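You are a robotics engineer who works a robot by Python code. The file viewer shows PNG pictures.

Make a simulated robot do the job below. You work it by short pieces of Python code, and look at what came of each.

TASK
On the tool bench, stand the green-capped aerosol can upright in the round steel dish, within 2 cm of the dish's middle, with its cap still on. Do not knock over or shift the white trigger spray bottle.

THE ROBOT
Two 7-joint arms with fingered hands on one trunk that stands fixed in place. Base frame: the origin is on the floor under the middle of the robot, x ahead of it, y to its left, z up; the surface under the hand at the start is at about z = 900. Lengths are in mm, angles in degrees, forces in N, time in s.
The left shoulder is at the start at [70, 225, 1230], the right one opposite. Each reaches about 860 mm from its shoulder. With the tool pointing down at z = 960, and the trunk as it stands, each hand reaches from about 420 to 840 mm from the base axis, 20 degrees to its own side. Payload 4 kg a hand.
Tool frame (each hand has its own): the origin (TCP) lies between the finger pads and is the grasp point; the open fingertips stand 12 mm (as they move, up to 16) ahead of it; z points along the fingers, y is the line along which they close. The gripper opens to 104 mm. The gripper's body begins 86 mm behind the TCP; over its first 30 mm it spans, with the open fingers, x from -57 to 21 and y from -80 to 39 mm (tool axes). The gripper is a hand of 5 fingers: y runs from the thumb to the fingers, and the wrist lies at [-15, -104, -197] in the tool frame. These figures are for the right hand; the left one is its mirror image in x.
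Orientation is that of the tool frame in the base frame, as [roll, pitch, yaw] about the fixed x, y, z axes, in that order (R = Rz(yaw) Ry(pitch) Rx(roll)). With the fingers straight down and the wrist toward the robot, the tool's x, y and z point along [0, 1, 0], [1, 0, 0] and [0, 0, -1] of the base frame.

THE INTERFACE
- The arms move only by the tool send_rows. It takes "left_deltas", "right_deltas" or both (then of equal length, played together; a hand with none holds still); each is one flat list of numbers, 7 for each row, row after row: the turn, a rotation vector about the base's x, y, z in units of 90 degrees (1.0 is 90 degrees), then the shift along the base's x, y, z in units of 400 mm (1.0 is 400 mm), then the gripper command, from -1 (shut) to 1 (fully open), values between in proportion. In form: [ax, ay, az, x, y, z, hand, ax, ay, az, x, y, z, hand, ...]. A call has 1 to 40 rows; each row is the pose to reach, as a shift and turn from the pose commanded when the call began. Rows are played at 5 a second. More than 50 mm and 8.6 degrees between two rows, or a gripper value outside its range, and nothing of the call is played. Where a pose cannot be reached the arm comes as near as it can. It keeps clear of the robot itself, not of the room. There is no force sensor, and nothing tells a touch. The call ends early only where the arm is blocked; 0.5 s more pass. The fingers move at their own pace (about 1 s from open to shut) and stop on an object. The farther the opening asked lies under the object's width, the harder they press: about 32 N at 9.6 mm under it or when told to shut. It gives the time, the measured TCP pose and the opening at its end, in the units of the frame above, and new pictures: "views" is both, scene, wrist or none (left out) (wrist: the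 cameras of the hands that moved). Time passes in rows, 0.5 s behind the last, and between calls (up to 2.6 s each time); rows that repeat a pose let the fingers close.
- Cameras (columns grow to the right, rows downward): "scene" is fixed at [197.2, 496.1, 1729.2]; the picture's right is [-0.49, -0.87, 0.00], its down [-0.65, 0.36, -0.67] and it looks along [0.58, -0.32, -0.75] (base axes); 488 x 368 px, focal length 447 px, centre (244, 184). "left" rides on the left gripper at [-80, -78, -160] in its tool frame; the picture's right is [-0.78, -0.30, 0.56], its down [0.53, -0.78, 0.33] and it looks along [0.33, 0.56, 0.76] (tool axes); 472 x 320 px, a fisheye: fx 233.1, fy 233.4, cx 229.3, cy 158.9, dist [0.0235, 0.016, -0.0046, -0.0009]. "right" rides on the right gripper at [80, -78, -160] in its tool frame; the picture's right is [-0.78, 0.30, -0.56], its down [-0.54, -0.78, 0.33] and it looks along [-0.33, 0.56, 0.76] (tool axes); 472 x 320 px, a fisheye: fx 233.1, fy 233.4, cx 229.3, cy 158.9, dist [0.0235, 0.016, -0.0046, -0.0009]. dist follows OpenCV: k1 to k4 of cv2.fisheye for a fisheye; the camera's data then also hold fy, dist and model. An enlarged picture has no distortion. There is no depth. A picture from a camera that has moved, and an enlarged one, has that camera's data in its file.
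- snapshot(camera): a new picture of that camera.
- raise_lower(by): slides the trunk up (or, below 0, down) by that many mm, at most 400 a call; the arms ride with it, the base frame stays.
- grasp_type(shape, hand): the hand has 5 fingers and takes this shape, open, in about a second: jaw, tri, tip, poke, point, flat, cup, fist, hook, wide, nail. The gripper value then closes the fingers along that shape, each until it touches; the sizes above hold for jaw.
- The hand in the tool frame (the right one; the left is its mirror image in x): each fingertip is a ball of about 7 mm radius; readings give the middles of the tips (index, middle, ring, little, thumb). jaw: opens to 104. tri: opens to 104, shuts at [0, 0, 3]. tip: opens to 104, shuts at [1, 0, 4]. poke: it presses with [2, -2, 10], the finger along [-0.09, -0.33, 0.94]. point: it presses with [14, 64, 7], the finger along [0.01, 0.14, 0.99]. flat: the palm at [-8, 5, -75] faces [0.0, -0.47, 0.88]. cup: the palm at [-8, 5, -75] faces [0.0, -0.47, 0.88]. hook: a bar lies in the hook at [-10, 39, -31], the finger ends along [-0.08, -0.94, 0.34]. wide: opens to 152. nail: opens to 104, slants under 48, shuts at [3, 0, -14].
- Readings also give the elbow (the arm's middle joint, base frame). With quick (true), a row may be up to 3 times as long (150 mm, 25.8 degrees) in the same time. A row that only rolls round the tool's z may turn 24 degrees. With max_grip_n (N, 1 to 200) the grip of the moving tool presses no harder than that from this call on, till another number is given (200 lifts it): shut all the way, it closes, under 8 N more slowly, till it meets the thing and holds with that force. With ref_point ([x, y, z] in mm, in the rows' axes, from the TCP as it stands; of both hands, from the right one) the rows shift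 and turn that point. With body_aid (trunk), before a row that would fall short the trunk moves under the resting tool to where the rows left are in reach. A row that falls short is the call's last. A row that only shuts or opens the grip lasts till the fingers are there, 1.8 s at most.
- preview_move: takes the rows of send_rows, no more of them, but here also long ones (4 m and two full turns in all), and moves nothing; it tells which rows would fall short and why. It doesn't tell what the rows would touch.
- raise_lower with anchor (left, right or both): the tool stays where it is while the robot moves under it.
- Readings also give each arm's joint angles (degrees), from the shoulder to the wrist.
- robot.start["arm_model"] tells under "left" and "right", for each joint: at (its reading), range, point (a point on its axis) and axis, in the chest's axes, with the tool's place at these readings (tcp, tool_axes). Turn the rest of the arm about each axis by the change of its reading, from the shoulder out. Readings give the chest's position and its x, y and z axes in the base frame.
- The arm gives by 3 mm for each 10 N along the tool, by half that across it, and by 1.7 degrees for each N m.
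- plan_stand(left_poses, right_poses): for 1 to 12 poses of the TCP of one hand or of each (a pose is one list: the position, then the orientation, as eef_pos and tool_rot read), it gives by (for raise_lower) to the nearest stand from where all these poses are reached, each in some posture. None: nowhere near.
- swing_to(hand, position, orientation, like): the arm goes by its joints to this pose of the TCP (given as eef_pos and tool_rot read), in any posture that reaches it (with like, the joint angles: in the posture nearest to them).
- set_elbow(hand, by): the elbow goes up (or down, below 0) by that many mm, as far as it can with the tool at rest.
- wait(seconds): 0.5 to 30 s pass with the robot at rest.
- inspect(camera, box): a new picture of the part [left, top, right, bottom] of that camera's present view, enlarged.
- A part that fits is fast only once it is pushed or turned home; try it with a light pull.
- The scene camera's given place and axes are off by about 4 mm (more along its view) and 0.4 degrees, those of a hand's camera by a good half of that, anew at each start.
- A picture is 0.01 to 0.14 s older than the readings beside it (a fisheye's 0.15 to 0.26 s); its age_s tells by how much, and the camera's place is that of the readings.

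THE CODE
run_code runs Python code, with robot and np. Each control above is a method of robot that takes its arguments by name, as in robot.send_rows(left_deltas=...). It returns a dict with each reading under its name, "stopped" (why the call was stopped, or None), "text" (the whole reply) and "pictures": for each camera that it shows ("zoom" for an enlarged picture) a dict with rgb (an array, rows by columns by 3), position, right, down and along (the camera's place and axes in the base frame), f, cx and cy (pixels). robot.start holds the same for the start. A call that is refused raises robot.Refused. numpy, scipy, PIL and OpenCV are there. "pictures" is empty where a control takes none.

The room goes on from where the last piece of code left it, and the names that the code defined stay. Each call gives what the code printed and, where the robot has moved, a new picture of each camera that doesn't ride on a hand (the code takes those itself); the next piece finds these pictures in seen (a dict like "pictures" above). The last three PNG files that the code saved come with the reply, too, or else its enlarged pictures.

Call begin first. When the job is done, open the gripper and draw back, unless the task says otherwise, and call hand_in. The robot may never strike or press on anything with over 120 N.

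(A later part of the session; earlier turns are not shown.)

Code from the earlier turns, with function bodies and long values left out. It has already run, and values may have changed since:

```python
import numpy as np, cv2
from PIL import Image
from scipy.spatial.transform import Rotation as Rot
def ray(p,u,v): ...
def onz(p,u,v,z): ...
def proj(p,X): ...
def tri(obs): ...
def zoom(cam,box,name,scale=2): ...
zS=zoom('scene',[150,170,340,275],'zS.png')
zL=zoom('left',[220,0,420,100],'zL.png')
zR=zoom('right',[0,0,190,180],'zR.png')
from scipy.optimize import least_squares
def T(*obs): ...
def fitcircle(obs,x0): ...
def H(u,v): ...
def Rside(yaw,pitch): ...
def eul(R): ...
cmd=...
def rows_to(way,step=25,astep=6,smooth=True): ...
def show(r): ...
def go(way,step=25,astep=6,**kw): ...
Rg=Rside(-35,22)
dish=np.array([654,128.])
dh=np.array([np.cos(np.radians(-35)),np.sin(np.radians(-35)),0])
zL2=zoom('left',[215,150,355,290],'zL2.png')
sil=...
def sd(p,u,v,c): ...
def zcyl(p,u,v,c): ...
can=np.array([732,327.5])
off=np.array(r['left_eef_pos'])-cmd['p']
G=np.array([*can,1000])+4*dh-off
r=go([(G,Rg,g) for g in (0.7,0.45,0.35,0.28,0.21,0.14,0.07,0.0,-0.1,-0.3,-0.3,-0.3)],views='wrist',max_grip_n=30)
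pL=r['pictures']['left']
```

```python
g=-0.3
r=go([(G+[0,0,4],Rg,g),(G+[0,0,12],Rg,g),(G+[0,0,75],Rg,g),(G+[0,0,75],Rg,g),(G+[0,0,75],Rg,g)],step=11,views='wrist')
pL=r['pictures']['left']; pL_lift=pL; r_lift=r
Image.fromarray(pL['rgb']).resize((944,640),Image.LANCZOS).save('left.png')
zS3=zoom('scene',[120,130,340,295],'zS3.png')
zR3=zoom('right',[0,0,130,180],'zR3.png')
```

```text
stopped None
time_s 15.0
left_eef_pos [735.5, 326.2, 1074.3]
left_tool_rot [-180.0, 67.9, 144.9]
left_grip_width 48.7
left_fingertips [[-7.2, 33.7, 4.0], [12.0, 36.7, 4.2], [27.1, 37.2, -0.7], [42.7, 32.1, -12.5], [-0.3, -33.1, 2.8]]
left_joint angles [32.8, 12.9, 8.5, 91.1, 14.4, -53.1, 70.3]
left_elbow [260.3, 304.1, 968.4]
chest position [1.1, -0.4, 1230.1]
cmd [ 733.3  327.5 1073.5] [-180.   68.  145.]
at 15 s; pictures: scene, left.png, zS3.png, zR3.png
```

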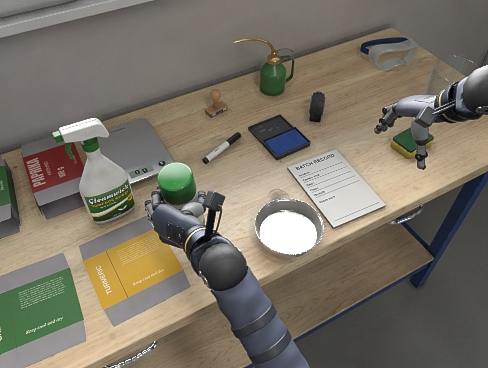

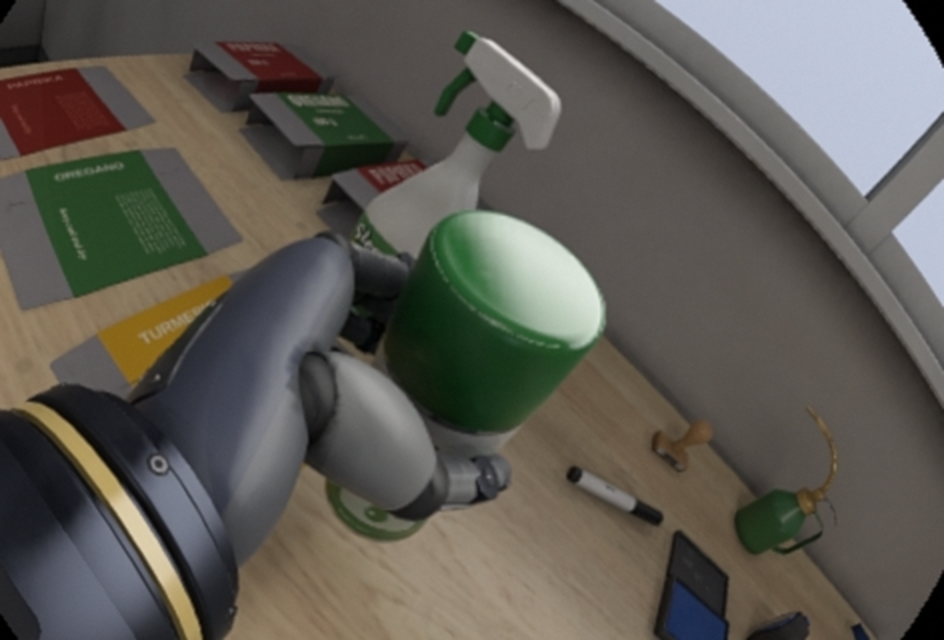

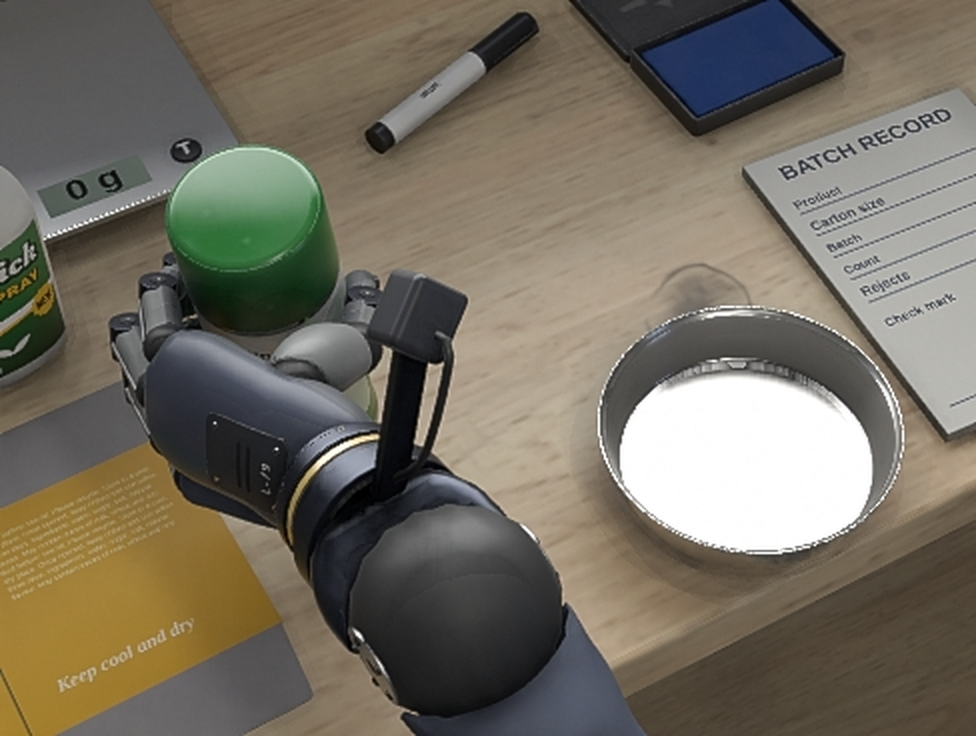

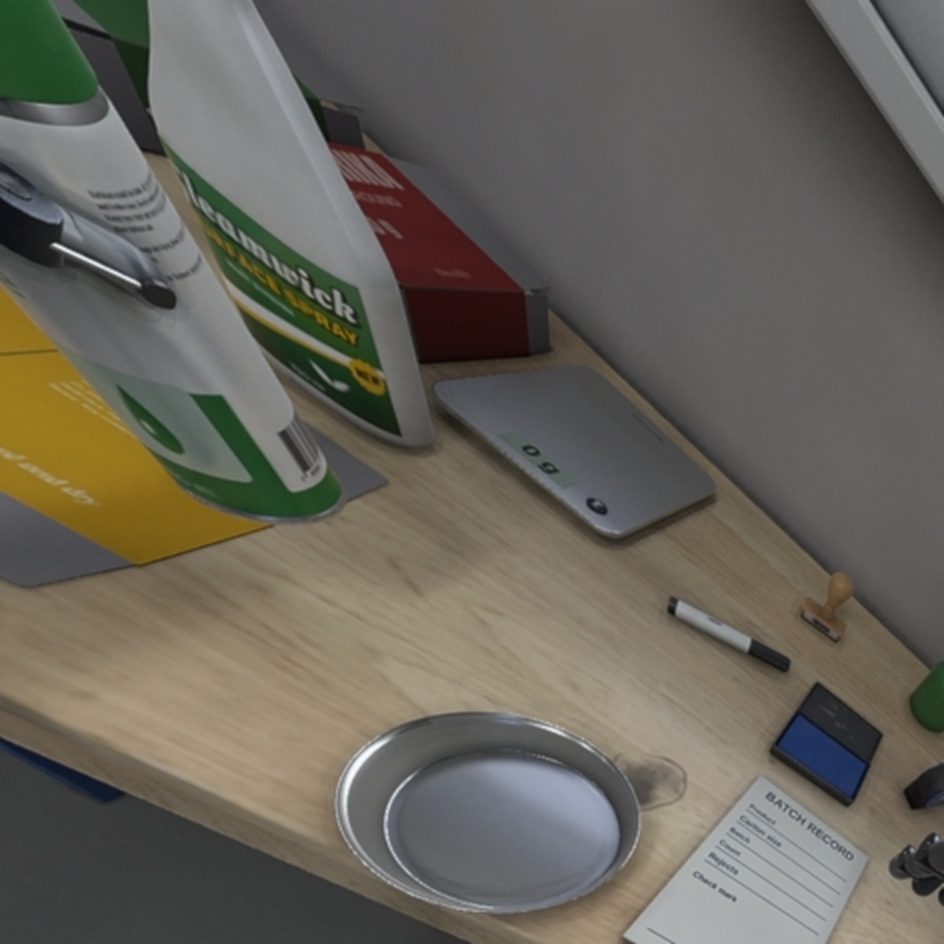

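```python
zL3=zoom('left',[145,95,325,280],'zL3.png')
zS3=zoom('scene',[135,150,235,230],'zS3.png')
for p in (zL3,zS3,zR3): print({k:v for k,v in p.items() if k!='rgb'})
```

```text
{'position': array([ 594.4,  329.3, 1207.8]), 'right': array([ 0.4911, -0.7066,  0.5093]), 'down': array([-0.3575, -0.6967, -0.6219]), 'along': array([ 0.7944,  0.1234, -0.5948]), 'f': 526.3, 'cx': 219.5, 'cy': 155.7, 'age_s': 0.178}
{'position': array([ 197.2,  496.1, 1729.2]), 'right': array([-0.487 , -0.8734,  0.    ]), 'down': array([-0.652 ,  0.3636, -0.6654]), 'along': array([ 0.5812, -0.3241, -0.7465]), 'f': 2054.8, 'cx': 515.4, 'cy': 156.4, 'age_s': 0.029}
{'position': array([ 527.1,   -7. , 1276.9]), 'right': array([ 0.2985, -0.7753,  0.5565]), 'down': array([-0.777 , -0.5361, -0.3301]), 'along': array([ 0.5543, -0.3338, -0.7624]), 'f': 207.5, 'cx': 444.7, 'cy': 444.7, 'age_s': 0.19}
at 15 s; pictures: zL3.png, zS3.png
```

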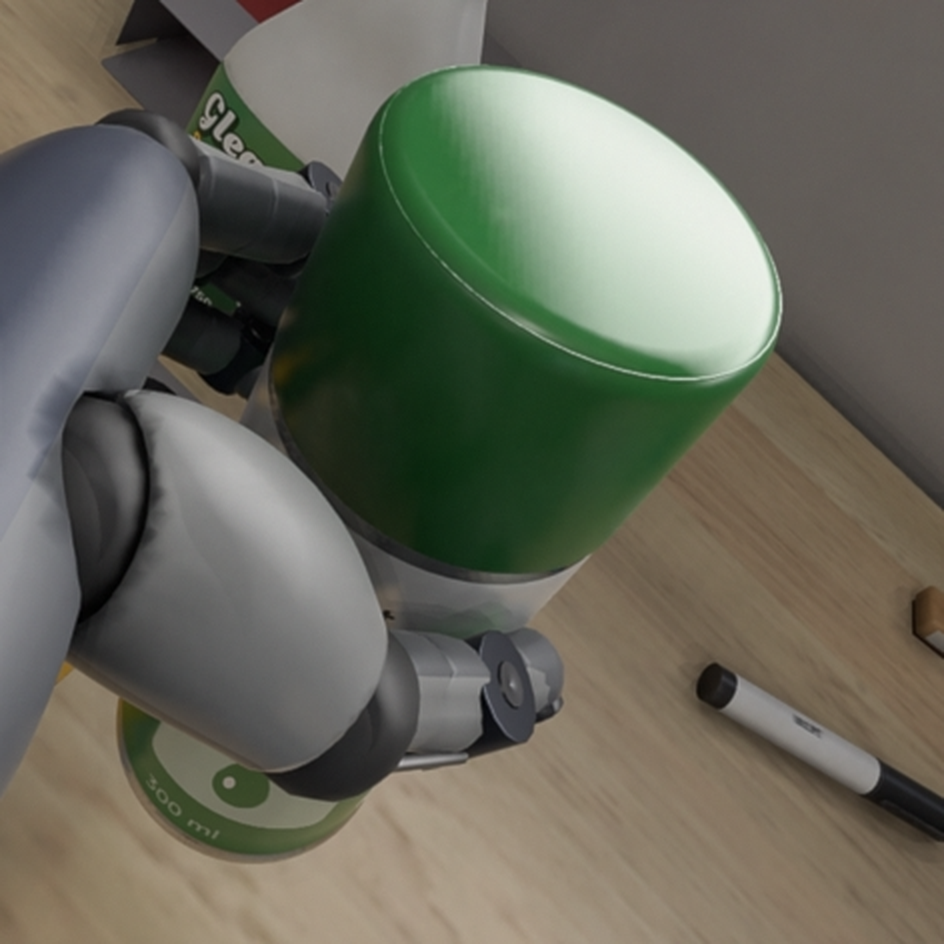

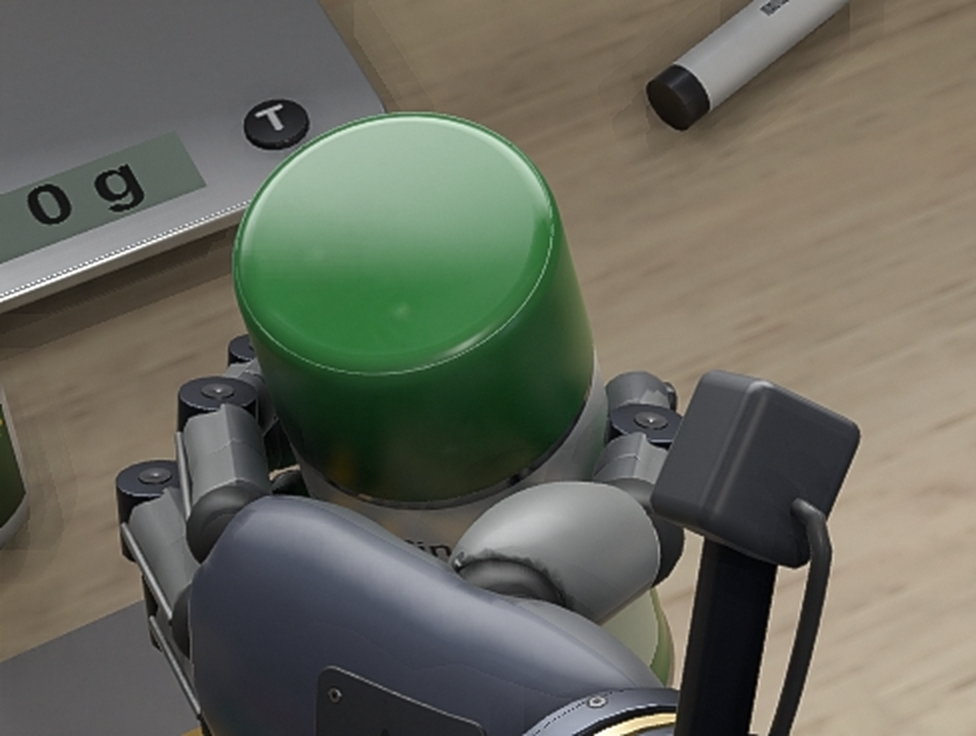

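```python
def axis(a,b):
    v=np.array([a,b,1.]); return v/np.linalg.norm(v)
def circ_res(p,u,v,C,n,R):
    o,d=ray(p,*H(u,v)); e1=np.cross(n,[0,1,0]); e1/=np.linalg.norm(e1); e2=np.cross(n,e1)
    t=np.linspace(0,2*np.pi,1441); P=C+R*(np.outer(np.cos(t),e1)+np.outer(np.sin(t),e2))
    dist=np.linalg.norm(np.cross(P-o,d),axis=1).min()
    X=o+d*((C-o)@n)/(d@n)
    return dist*np.sign(np.linalg.norm(X-C)-R)
def sil_res(p,u,v,C,n,R):
    o,d=ray(p,*H(u,v)); m=np.cross(d,n); m/=np.linalg.norm(m); return abs((C-o)@m)-R
def fitcan(top,base,sils,x0,L=None):
    def res(x):
        B=x[:3]; n=axis(x[3],x[4]); R=x[5]; LL=x[6]
        out=[]
        for p,w,pts in top: out+=[w*circ_res(p,u,v,B+LL*n,n,R-1) for u,v in pts]
        for p,w,pts in base: out+=[w*circ_res(p,u,v,B,n,R-0.5) for u,v in pts]
        for p,w,pts in sils: out+=[w*sil_res(p,u,v,B,n,R) for u,v in pts]
        out+=[(R-31.5)*1.0,(LL-172)*0.3]
        return out
    f=least_squares(res,x0,x_scale=[1,1,1,.01,.01,1,1],diff_step=None)
    n=axis(*f.x[3:5]); print('base',f.x[:3].round(1),'axis',n.round(3),'tilt',np.degrees(np.arccos(n[2])).round(1),'R,L',f.x[5:].round(1),'rms',np.sqrt(np.mean(f.fun**2)).round(2))
    return f.x,n
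top=[(zL3,1,[(381,140),(410,225),(500,312),(600,363),(690,379),(760,355),(780,300),(690,150),(580,87),(480,66)]),
     (zS3,.4,[(234,265),(290,350),(380,373),(490,335),(555,220),(410,112)])]
base=[(zL3,1,[(117,730),(135,790),(190,845),(260,863),(320,848)]),(zR3,.6,[(200,498),(290,523),(343,495)])]
sils=[(zL3,1,[(275,345),(345,178),(590,555),(740,395),(245,415),(530,622)]),(zR3,.6,[(60,350),(170,470),(105,95),(335,475)]),(zS3,.4,[(255,345),(300,465),(570,270),(595,345),(665,620)])]
x,n=fitcan(top,base,sils,[740,320,975,-.1,.1,31.5,172])
x1,n1=fitcan(top[:1],base[:1],sils[:1],[740,320,975,-.1,.1,31.5,172])
# the same fit on the can when it stood (check of method)
x2,n2=fitcan([(zL2,1,[(526,150),(545,220),(595,295),(670,358),(725,374),(752,335),(690,200),(560,118)]),(zS,.4,[(98,230),(185,163),(268,220),(185,288)])],
 [(zL,.6,[(180,703),(210,714),(250,694),(263,665)]),(zR,.6,[(378,605),(330,630),(270,618),(240,597)])],
 [(zL2,1,sil['L2'][1]+sil['L2'][2]),(zR,.6,sil['R'][1]+sil['R'][2])],[732,327,900,0.01,0.01,31.5,172])
```

```text
base [737.9 322.8 970.5] axis [-0.083  0.114  0.99 ] tilt 8.1 R,L [ 31.3 173.7] rms 0.85
base [738.4 322.8 971.8] axis [-0.083  0.117  0.99 ] tilt 8.2 R,L [ 31.6 171.7] rms 0.32
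base [731.6 327.4 896.5] axis [ 0.011 -0.001  1.   ] tilt 0.6 R,L [ 31.6 175.7] rms 1.05
at 15 s; pictures: none, as the robot has not moved
```

```python
def meas(r): return np.array(r['left_eef_pos'],float),Rot.from_euler('xyz',r['left_tool_rot'],degrees=True)
pm,Rm=meas(r_lift)
B_t=Rm.inv().apply(x1[:3]-pm); n_t=Rm.inv().apply(n1); print('base in tool',B_t,n_t)
def level(n):
    a=np.cross(n,[0,0,1]); return Rot.from_rotvec(a/np.linalg.norm(a)*np.arccos(n[2]))
R2=level(n1)*cmd['R']
print('hand rim',fitcircle([(zL,[(424,520),(700,338),(799,405),(520,589),(560,372),(700,535)]),
 (zR,[(336,800),(480,712),(640,820),(490,911),(400,880)])],[650,130,940,70]))
off=pm-cmd['p']
P2=np.array([*dish,982])-R2.apply(B_t)-off
P1=cmd['p']+[0,0,10]
print(P2,eul(R2))
rows,_=rows_to([(P1,R2,g),(P2,R2,g),(P2-[0,0,80],R2,g)],step=18,astep=3)
print(robot.preview_move(left_deltas=rows)['text'])
r=go([(P1,R2,g),(P1+(P2-P1)*0.04,R2,g),(P1+(P2-P1)*0.96,R2,g),(P2,R2,g),(P2,R2,g),(P2,R2,g)],step=16,astep=2,views='wrist')
pL=r['pictures']['left']; r_over=r
Image.fromarray(pL['rgb']).resize((944,640),Image.LANCZOS).save('left.png')
zL4=zoom('left',[110,95,335,320],'zL4.png')
zR4=zoom('right',[0,20,150,170],'zR4.png')
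```

```text
base in tool [93.2939909 -1.0845285 42.5600426] [-0.86614913  0.04759208 -0.49751451]
hand rim (array([653.8, 128.1, 938. ,  74.7]), array([ 2.5,  0.1, -1.2, -0.1,  0.9, -2. ,  1.3, -3.1, -0.5,  2.9, -0.6]))
[ 657.25349762  120.82275014 1083.24875782] [174.49133846  60.11731182 140.03391773]
every row is in reach
left fingertips at the last pose, as now bent (base frame): [[683.0, 143.0, 1010.0], [678.0, 152.0, 994.0], [669.0, 158.0, 983.0], [651.0, 165.0, 975.0], [641.0, 90.0, 1001.0]]
stopped None
time_s 19.6
left_eef_pos [658.7, 119.4, 1083.2]
left_tool_rot [175.0, 60.1, 140.5]
left_grip_width 48.7
left_fingertips [[-4.3, 34.0, 3.4], [11.3, 37.2, 3.7], [27.5, 36.9, 0.0], [42.7, 32.1, -12.5], [-0.3, -33.1, 2.8]]
left_joint angles [33.5, 12.9, -27.9, 111.0, -11.4, -78.0, 104.2]
left_elbow [261.5, 290.5, 972.0]
chest position [0.9, -0.7, 1230.0]
cmd [ 657.3  120.8 1083.2] [174.5  60.1 140. ]
at 20 s; pictures: scene, left.png, zL4.png, zR4.png
```

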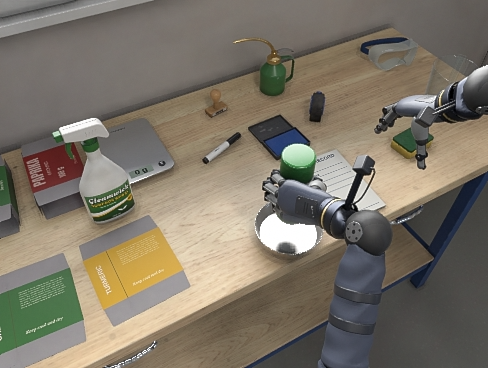

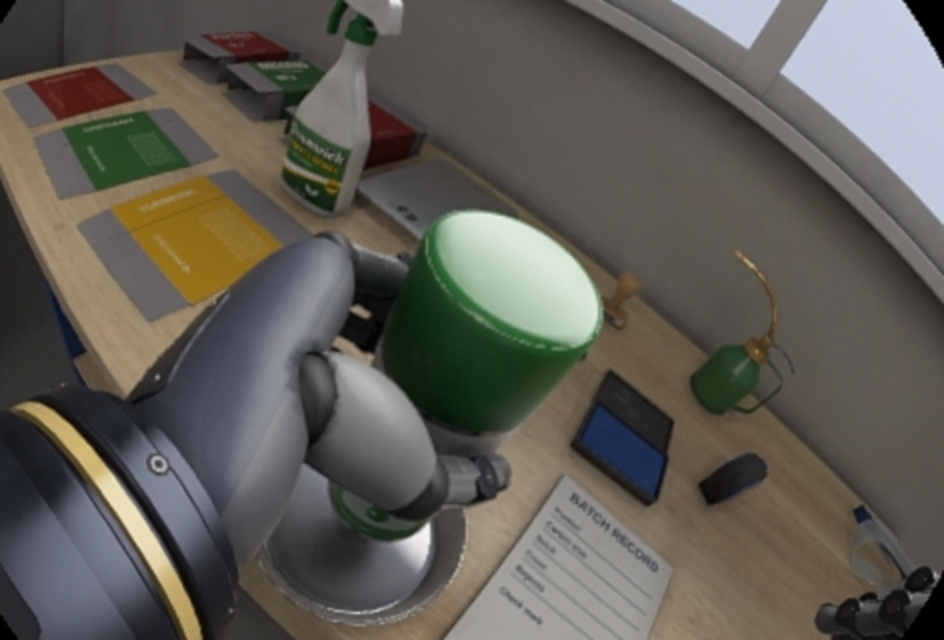

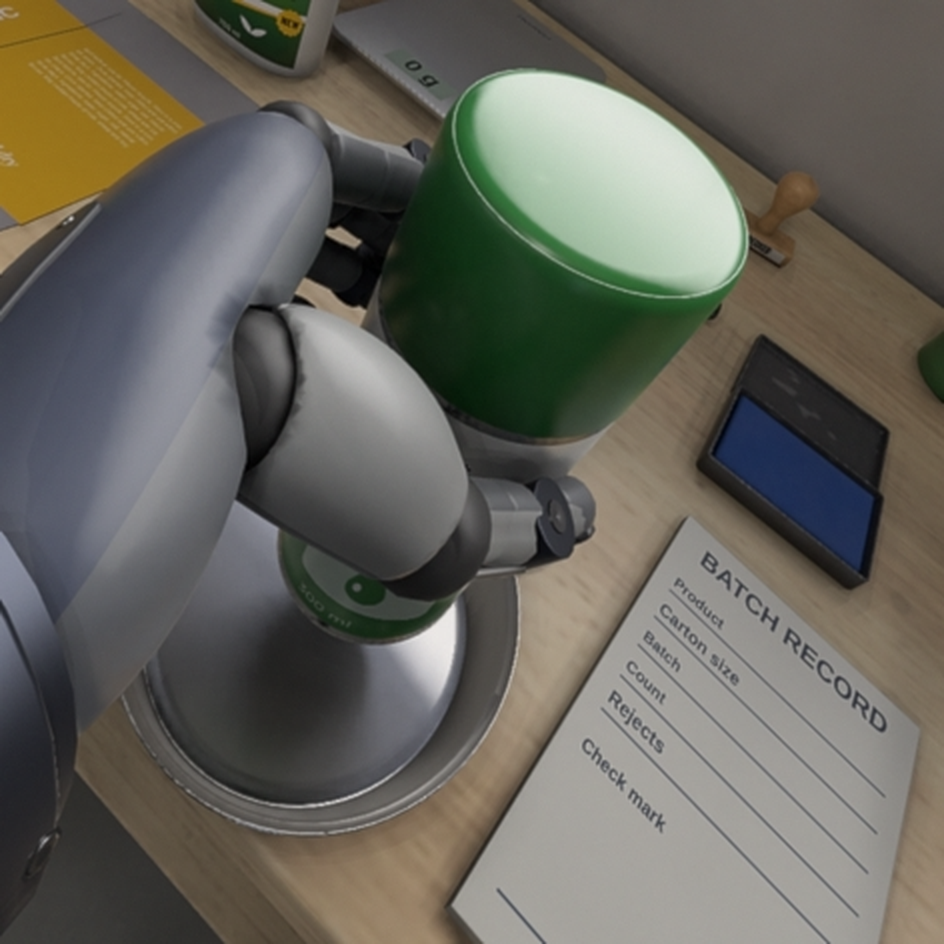

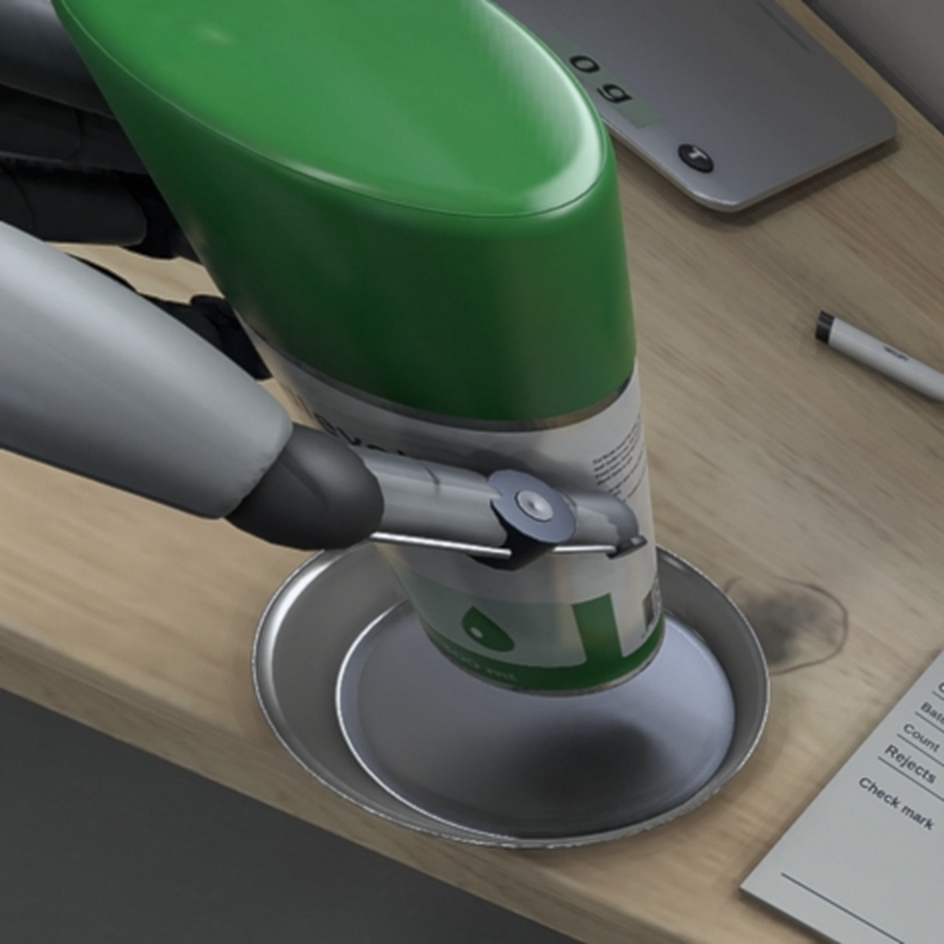

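```python
top=[(zL4,1,[(455,125),(480,190),(550,258),(620,289),(685,297),(730,280),(746,240),(680,135),(600,87),(525,69)]),
     (zR4,1,[(100,55),(200,130),(350,192),(500,216),(580,197),(608,150),(560,62)])]
base=[(zL4,1,[(279,545),(290,590),(330,630),(385,644),(430,628)]),(zR4,1,[(440,655),(490,685),(560,696),(630,680),(664,635)])]
sils=[(zL4,1,[(385,275),(430,160),(605,430),(700,325),(365,320),(570,470)]),(zR4,1,[(105,105),(235,312),(400,580),(622,210),(636,355),(657,560)])]
x,n=fitcan(top,base,sils,[654,128,982,0.01,0.01,31.5,172])
xl,nl=fitcan(top[:1],base[:1],sils[:1],[654,128,982,0.01,0.01,31.5,172])
xr,nr=fitcan(top[1:],base[1:],sils[1:],[654,128,982,0.01,0.01,31.5,172])
rimL=(zL4,[(124,700),(170,775),(240,822),(320,835),(400,812),(470,750),(510,680),(520,610)])
rimR=(zR4,[(325,550),(270,605),(252,670),(290,755),(400,822),(540,850),(660,825),(745,762),(770,685),(735,605),(670,552)])
print('rim',fitcircle([rimL,rimR],[650,130,940,74]))
print('rim+',fitcircle([rimL,rimR,(zL,[(424,520),(700,338),(799,405),(520,589),(560,372),(700,535)])],[650,130,940,74]))
print('floor',fitcircle([(zL4,[(145,670),(180,745),(250,795),(310,804),(400,770),(455,690),(466,630)]),(zR4,[(400,603),(350,650),(336,700),(370,775),(450,825),(720,670),(736,720),(700,790)])],[650,130,905,64]))
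print('pad TL',T((zL4,(689,517)),(zR,(762,776)),(zL,(570,266))))
print('pad BL',T((zL4,(450,906)),(zR4,(741,886)),(zL,(857,399))))
```

```text
base [653.9 125.1 976.3] axis [-0.024  0.017  1.   ] tilt 1.7 R,L [ 31.6 176.5] rms 1.37
base [654.8 126.  980. ] axis [-0.006  0.017  1.   ] tilt 1.0 R,L [ 31.7 171.5] rms 0.29
base [650.3 121.7 982.2] axis [-0.018  0.027  0.999] tilt 1.9 R,L [ 31.8 171.1] rms 0.41
rim (array([654.5, 130.5, 930.7,  76.1]), array([-2.4, -2.4, -2.1, -1.6, -1.3, -1.4,  0.9,  2.1, -0.2,  0.5,  1.5,
        2.2,  1.4,  2.9,  1.7,  0.5,  0. , -1.1, -1.3]))
rim+ (array([652.4, 128.8, 938.7,  74.4]), array([-1. , -1.5, -1.6, -1.7, -2. , -2.7, -0.9,  0. , -1.6, -0.5,  1. ,
        2.4,  2.3,  4.3,  3.3,  1.8,  0.7, -1.3, -2.3,  2.8,  0.7, -1.3,
       -0.5,  1.8, -2.5]))
floor (array([653.3, 129.9, 905.7,  63.3]), array([-1.2, -2.5, -2.5, -1.8, -0.3,  0.2,  0.8, -0.7,  0.3,  1.2,  2.3,
        3.2, -2.1,  0.9,  2.2]))
pad TL (array([830.22027209,  16.17275002, 900.90764406]), [1.6907931783658057, 1.8974619838306328, 1.7441242038058105])
pad BL (array([619.07038015,  27.85508668, 901.03933777]), [1.2987819444960673, 2.371215668184774, 1.3881358301905617])
at 20 s; pictures: none, as the robot has not moved
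```

```python
dish=np.array([653,129.])
pm,Rm=meas(r_over)
nn=np.array([-0.009,0.018,1]); nn/=np.linalg.norm(nn)
Bw=np.array([654.3,125.3,980.0])
dR=level(nn); R3=dR*cmd['R']
newB=pm+dR.apply(Bw-pm)
P3=cmd['p']+(np.array([*dish,980])-newB)
P4=P3-[0,0,72]
r=go([(P3,R3,g),(P4+[0,0,10],R3,g),(P4+[0,0,4],R3,g),(P4,R3,g),(P4,R3,g)],step=11,views='wrist')
pL=r['pictures']['left']; r_low=r
zL5=zoom('left',[110,95,335,320],'zL5.png')
zR5=zoom('right',[0,50,130,180],'zR5.png')
```

```text
stopped None
time_s 21.7
left_eef_pos [658.1, 122.8, 1015.4]
left_tool_rot [173.2, 59.1, 138.9]
left_grip_width 48.4
left_fingertips [[-5.7, 34.6, 3.9], [10.2, 36.4, 3.8], [27.5, 36.9, 0.0], [42.7, 32.1, -12.5], [0.5, -34.1, 2.6]]
left_joint angles [26.5, 14.1, -29.3, 107.1, -16.4, -68.7, 107.9]
left_elbow [230.4, 295.5, 948.6]
chest position [-0.3, -0.4, 1229.6]
cmd [ 656.9  122.7 1011.1] [173.6  59.1 139.3]
at 22 s; pictures: scene, zL5.png, zR5.png
```

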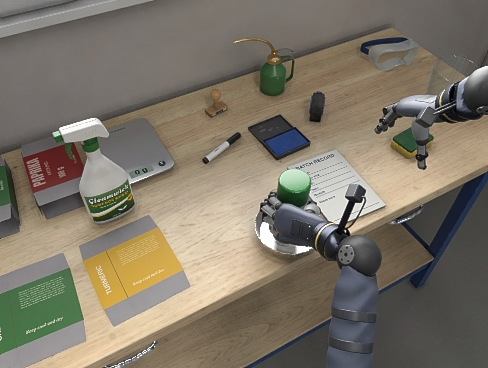

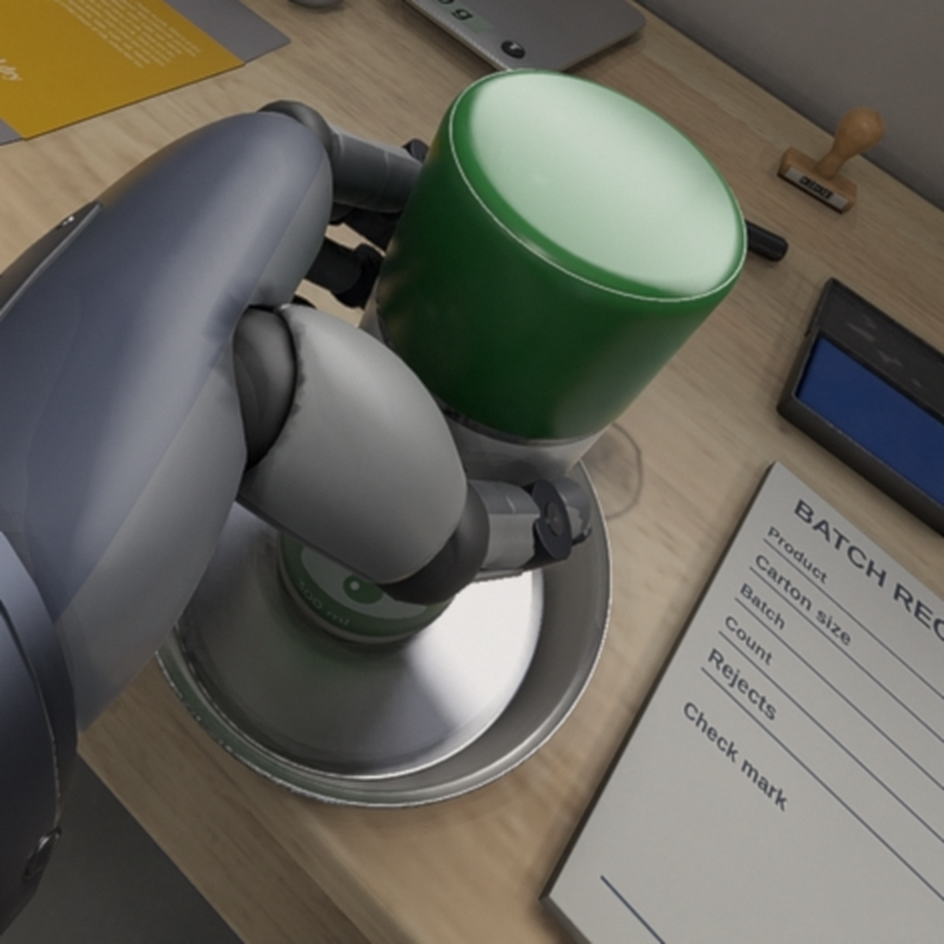

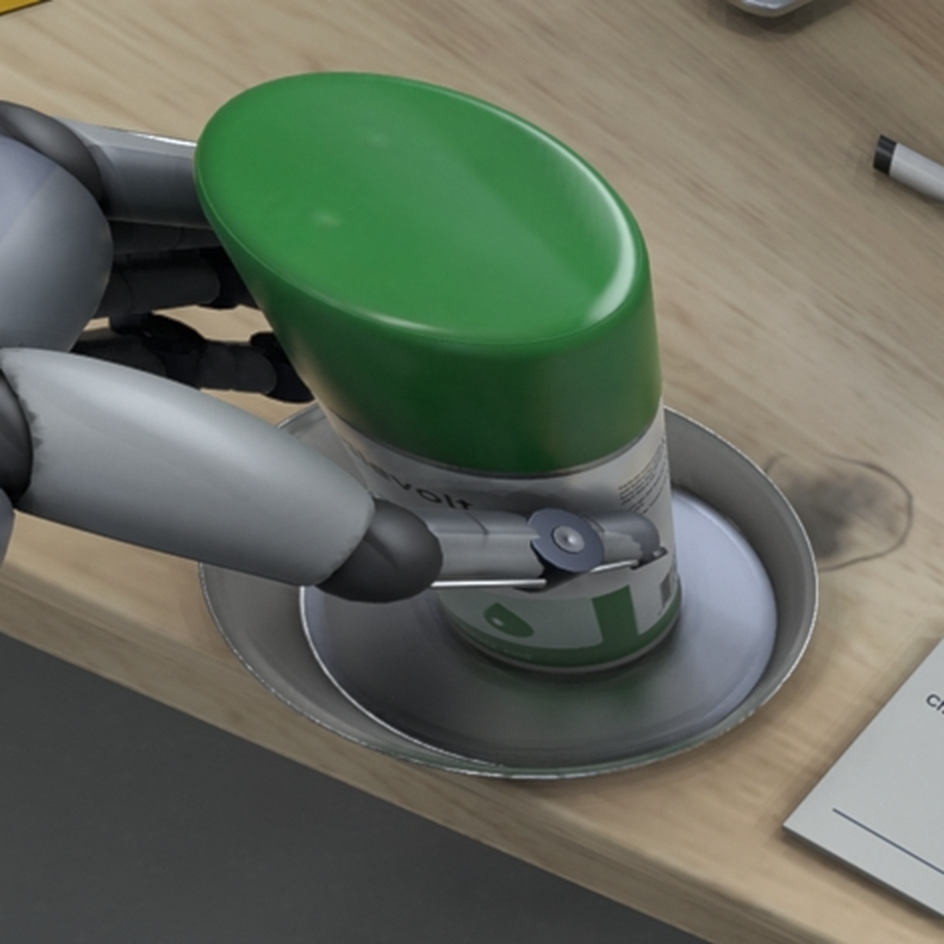

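```python
def small(dz):
    rows,(p,R,gg)=rows_to([(cmd['p']+[0,0,dz],cmd['R'],cmd['g'])]*3)
    r=robot.send_rows(left_deltas=rows,views='wrist'); cmd.update(p=p)
    print(cmd['p'].round(1),r['left_eef_pos'],r['left_tool_rot'],r['left_grip_width'],r['left_fingertips'][0],r['left_fingertips'][4],r['chest position'],r['stopped'])
    return r
r=robot.wait(seconds=0.5); print(r['left_eef_pos'],r['left_tool_rot'])
r=small(-2.5)
r=small(-2.5)
zL6=zoom('left',[110,95,335,320],'zL6.png')
zR6=zoom('right',[0,50,130,180],'zR6.png')
```

```text
[658.2, 122.8, 1015.2] [172.8, 59.1, 138.5]
[ 656.9  122.7 1008.6] [658.3, 123.4, 1013.8] [172.9, 59.3, 138.5] 48.5 [-5.7, 34.6, 3.9] [-1.3, -33.6, 3.1] [-0.5, -0.3, 1229.5] None
[ 656.9  122.7 1006.1] [657.7, 122.8, 1013.3] [172.6, 59.3, 138.3] 48.5 [-7.0, 33.6, 5.0] [-2.4, -33.9, 2.9] [-1.6, 0.5, 1230.1] None
at 24 s; pictures: scene, zL6.png, zR6.png
```

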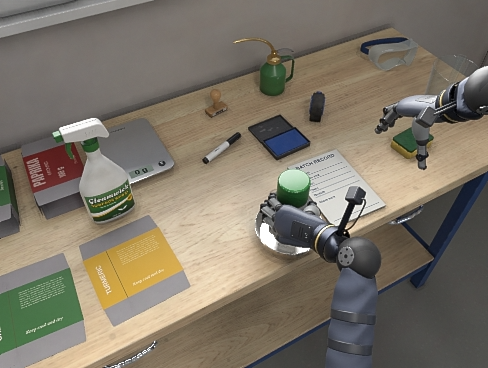

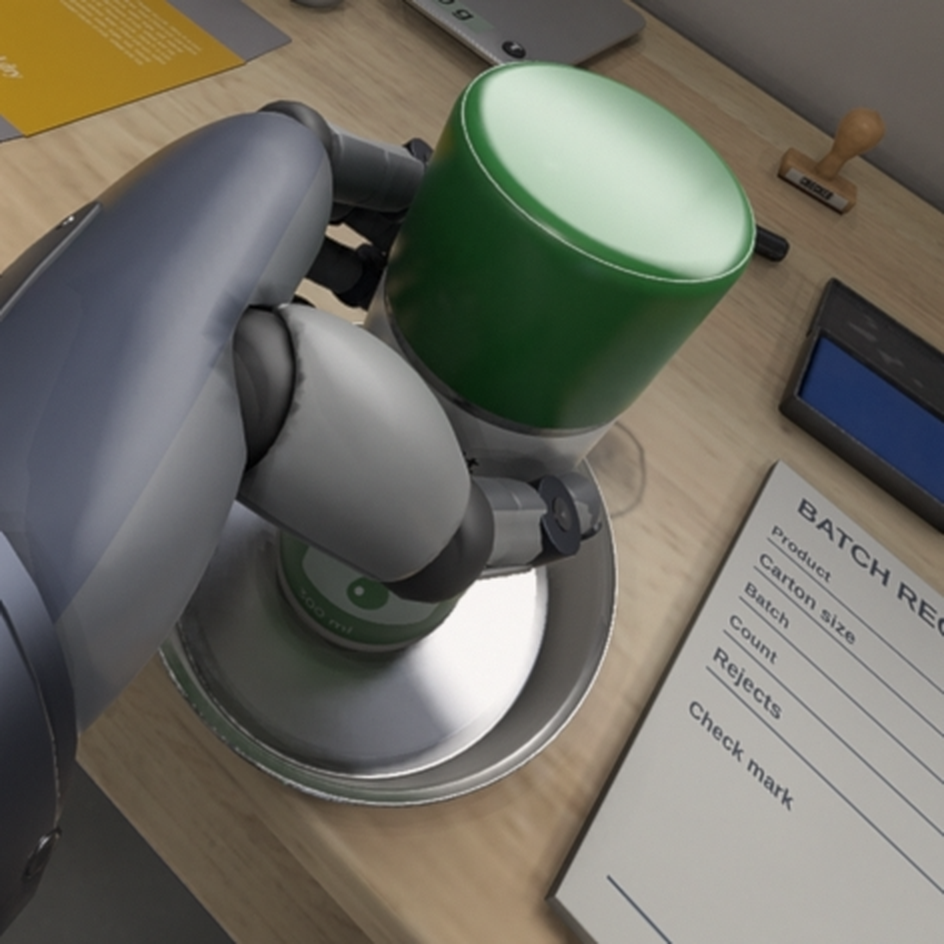

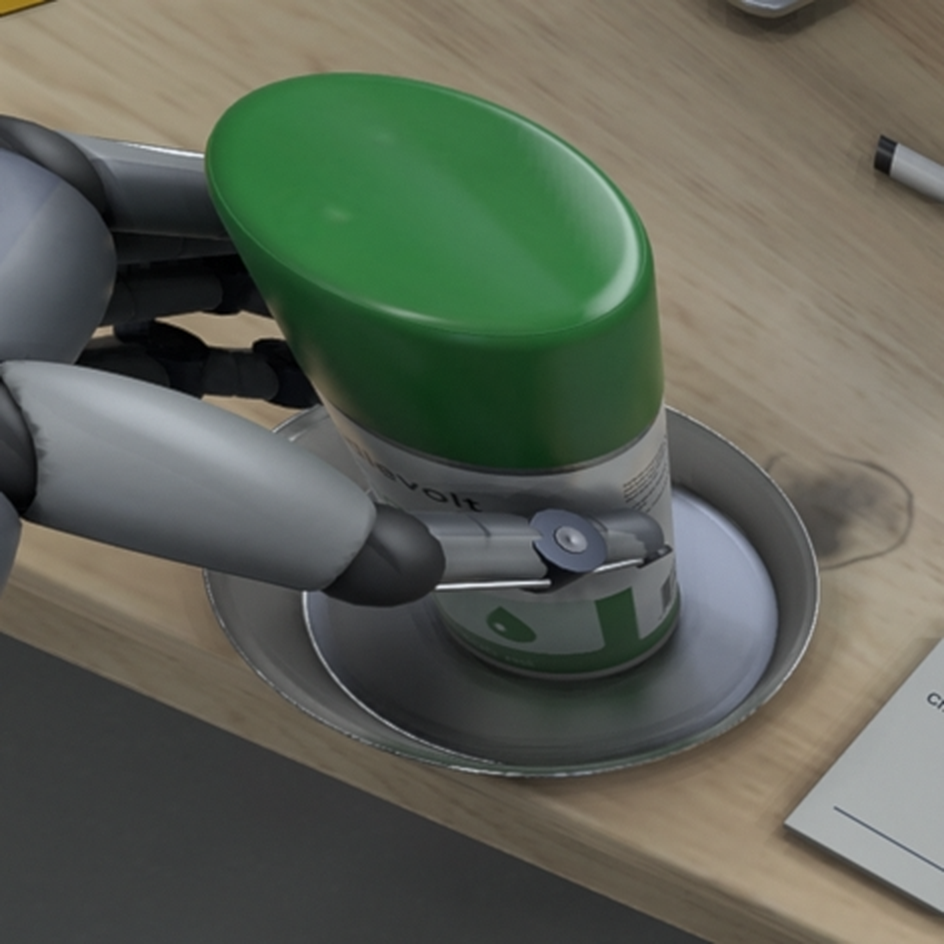

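```python
r=small(4)
P=cmd['p'].copy()
r=go([(P,R3,gg) for gg in (-0.15,-0.05,0.03,0.1,0.17,0.25,0.35,0.5,0.7,0.9,1,1)],views='wrist')
zL7=zoom('left',[110,95,335,320],'zL7.png')
zR7=zoom('right',[0,50,130,180],'zR7.png')
```

```text
[ 656.9  122.7 1010.1] [656.9, 121.6, 1014.1] [172.9, 59.2, 138.6] 48.3 [-6.4, 33.4, 3.6] [-2.0, -34.2, 3.1] [-1.1, 0.4, 1230.0] None
stopped None
time_s 32.5
left_eef_pos [657.6, 121.8, 1010.8]
left_tool_rot [173.5, 58.8, 139.1]
left_grip_width 95.6
left_fingertips [[-6.1, 58.5, 3.5], [10.8, 58.6, 3.2], [26.8, 59.2, -0.2], [42.8, 57.4, -19.1], [-0.6, -59.9, 0.6]]
left_joint angles [26.4, 14.6, -30.0, 106.9, -16.3, -68.6, 108.7]
left_elbow [226.8, 297.8, 948.1]
chest position [-0.9, 0.9, 1230.9]
cmd [ 656.9  122.7 1010.1] [173.6  59.1 139.3]
at 34 s; pictures: scene, zL7.png, zR7.png
```

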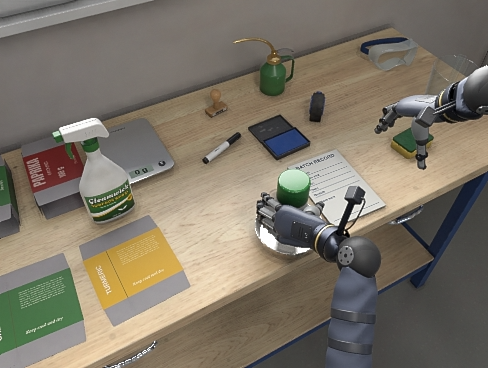

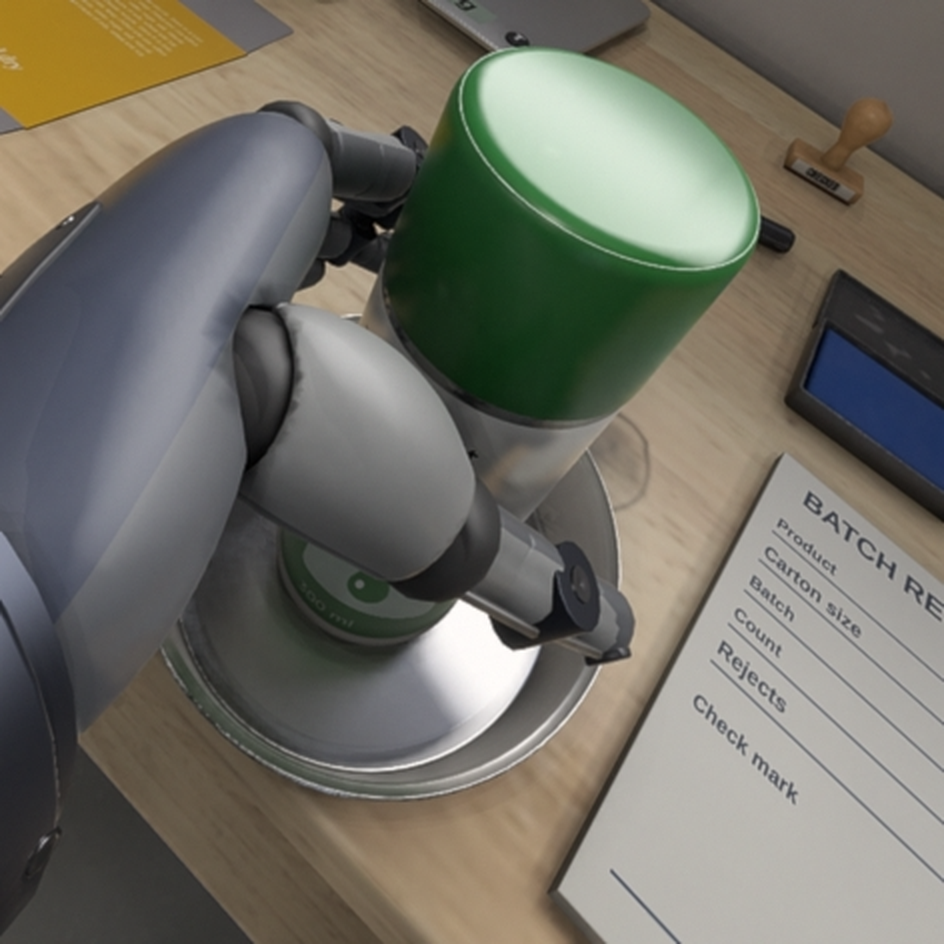

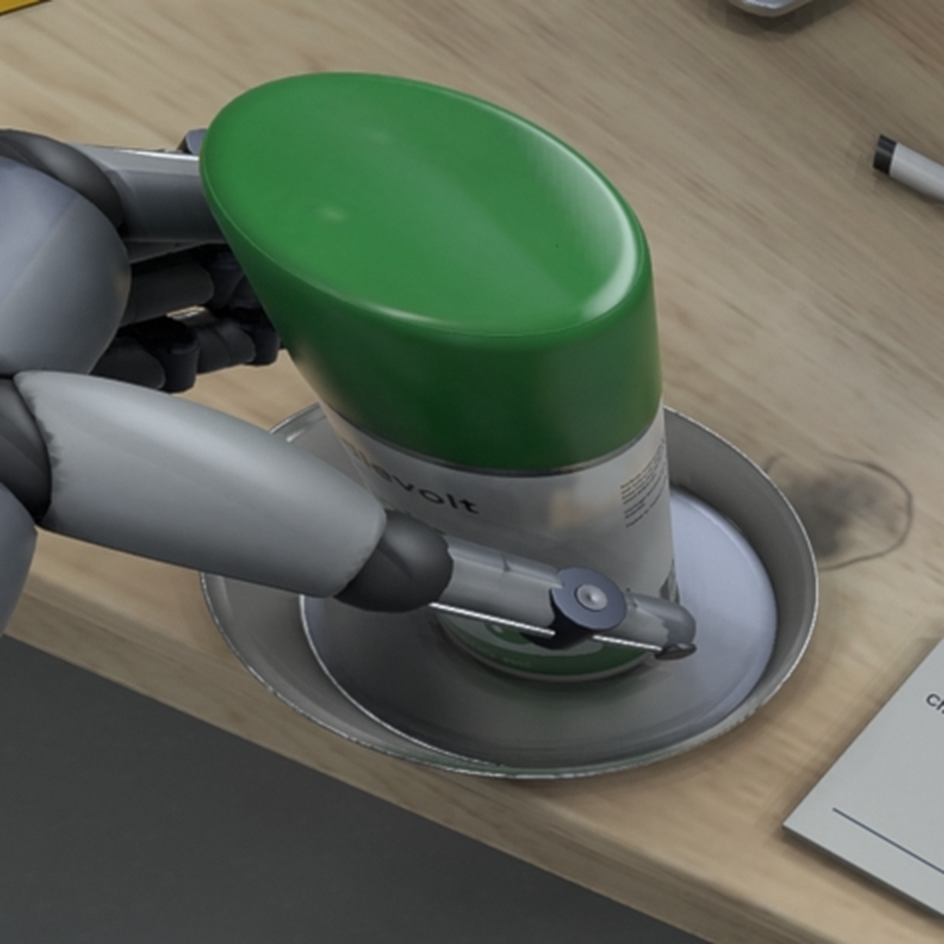

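```python
zt=R3.apply([0,0,1]); print(zt)
Q1=P-110*zt; Q2=Q1+[-20,110,70]
way=[(P-20*zt,R3,1),(Q1,R3,1),(Q2,R3,1),(Q2,R3,1)]
rows,_=rows_to(way,step=15)
t=robot.preview_move(left_deltas=rows)['text']; print(t)
if t.startswith('every row'):
    r=go(way,step=15,views='wrist')
    pL=r['pictures']['left']
    zS8=zoom('scene',[225,155,355,270],'zS8.png')
    zR8=zoom('right',[0,50,130,180],'zR8.png')
    zB1=zoom('scene',[20,100,200,235],'zB1.png')
```

```text
[ 0.71858862 -0.47172675 -0.51098362]
every row is in reach
left fingertips at the last pose, as now bent (base frame): [[597.0, 327.0, 1144.0], [591.0, 333.0, 1129.0], [582.0, 340.0, 1118.0], [561.0, 353.0, 1113.0], [525.0, 234.0, 1133.0]]
stopped None
time_s 39.6
left_eef_pos [557.7, 283.7, 1137.0]
left_tool_rot [173.8, 58.8, 139.3]
left_grip_width 95.6
left_fingertips [[-6.1, 58.5, 3.5], [10.8, 58.6, 3.2], [26.8, 59.2, -0.2], [42.8, 57.4, -19.1], [-0.6, -59.9, 0.6]]
left_joint angles [21.0, 37.2, -2.2, 133.6, 17.2, -83.4, 97.3]
left_elbow [187.2, 424.1, 992.5]
chest position [-0.8, 1.1, 1231.3]
cmd [ 557.8  284.6 1136.3] [173.6  59.1 139.3]
at 41 s; pictures: scene, zS8.png, zR8.png, zB1.png
```

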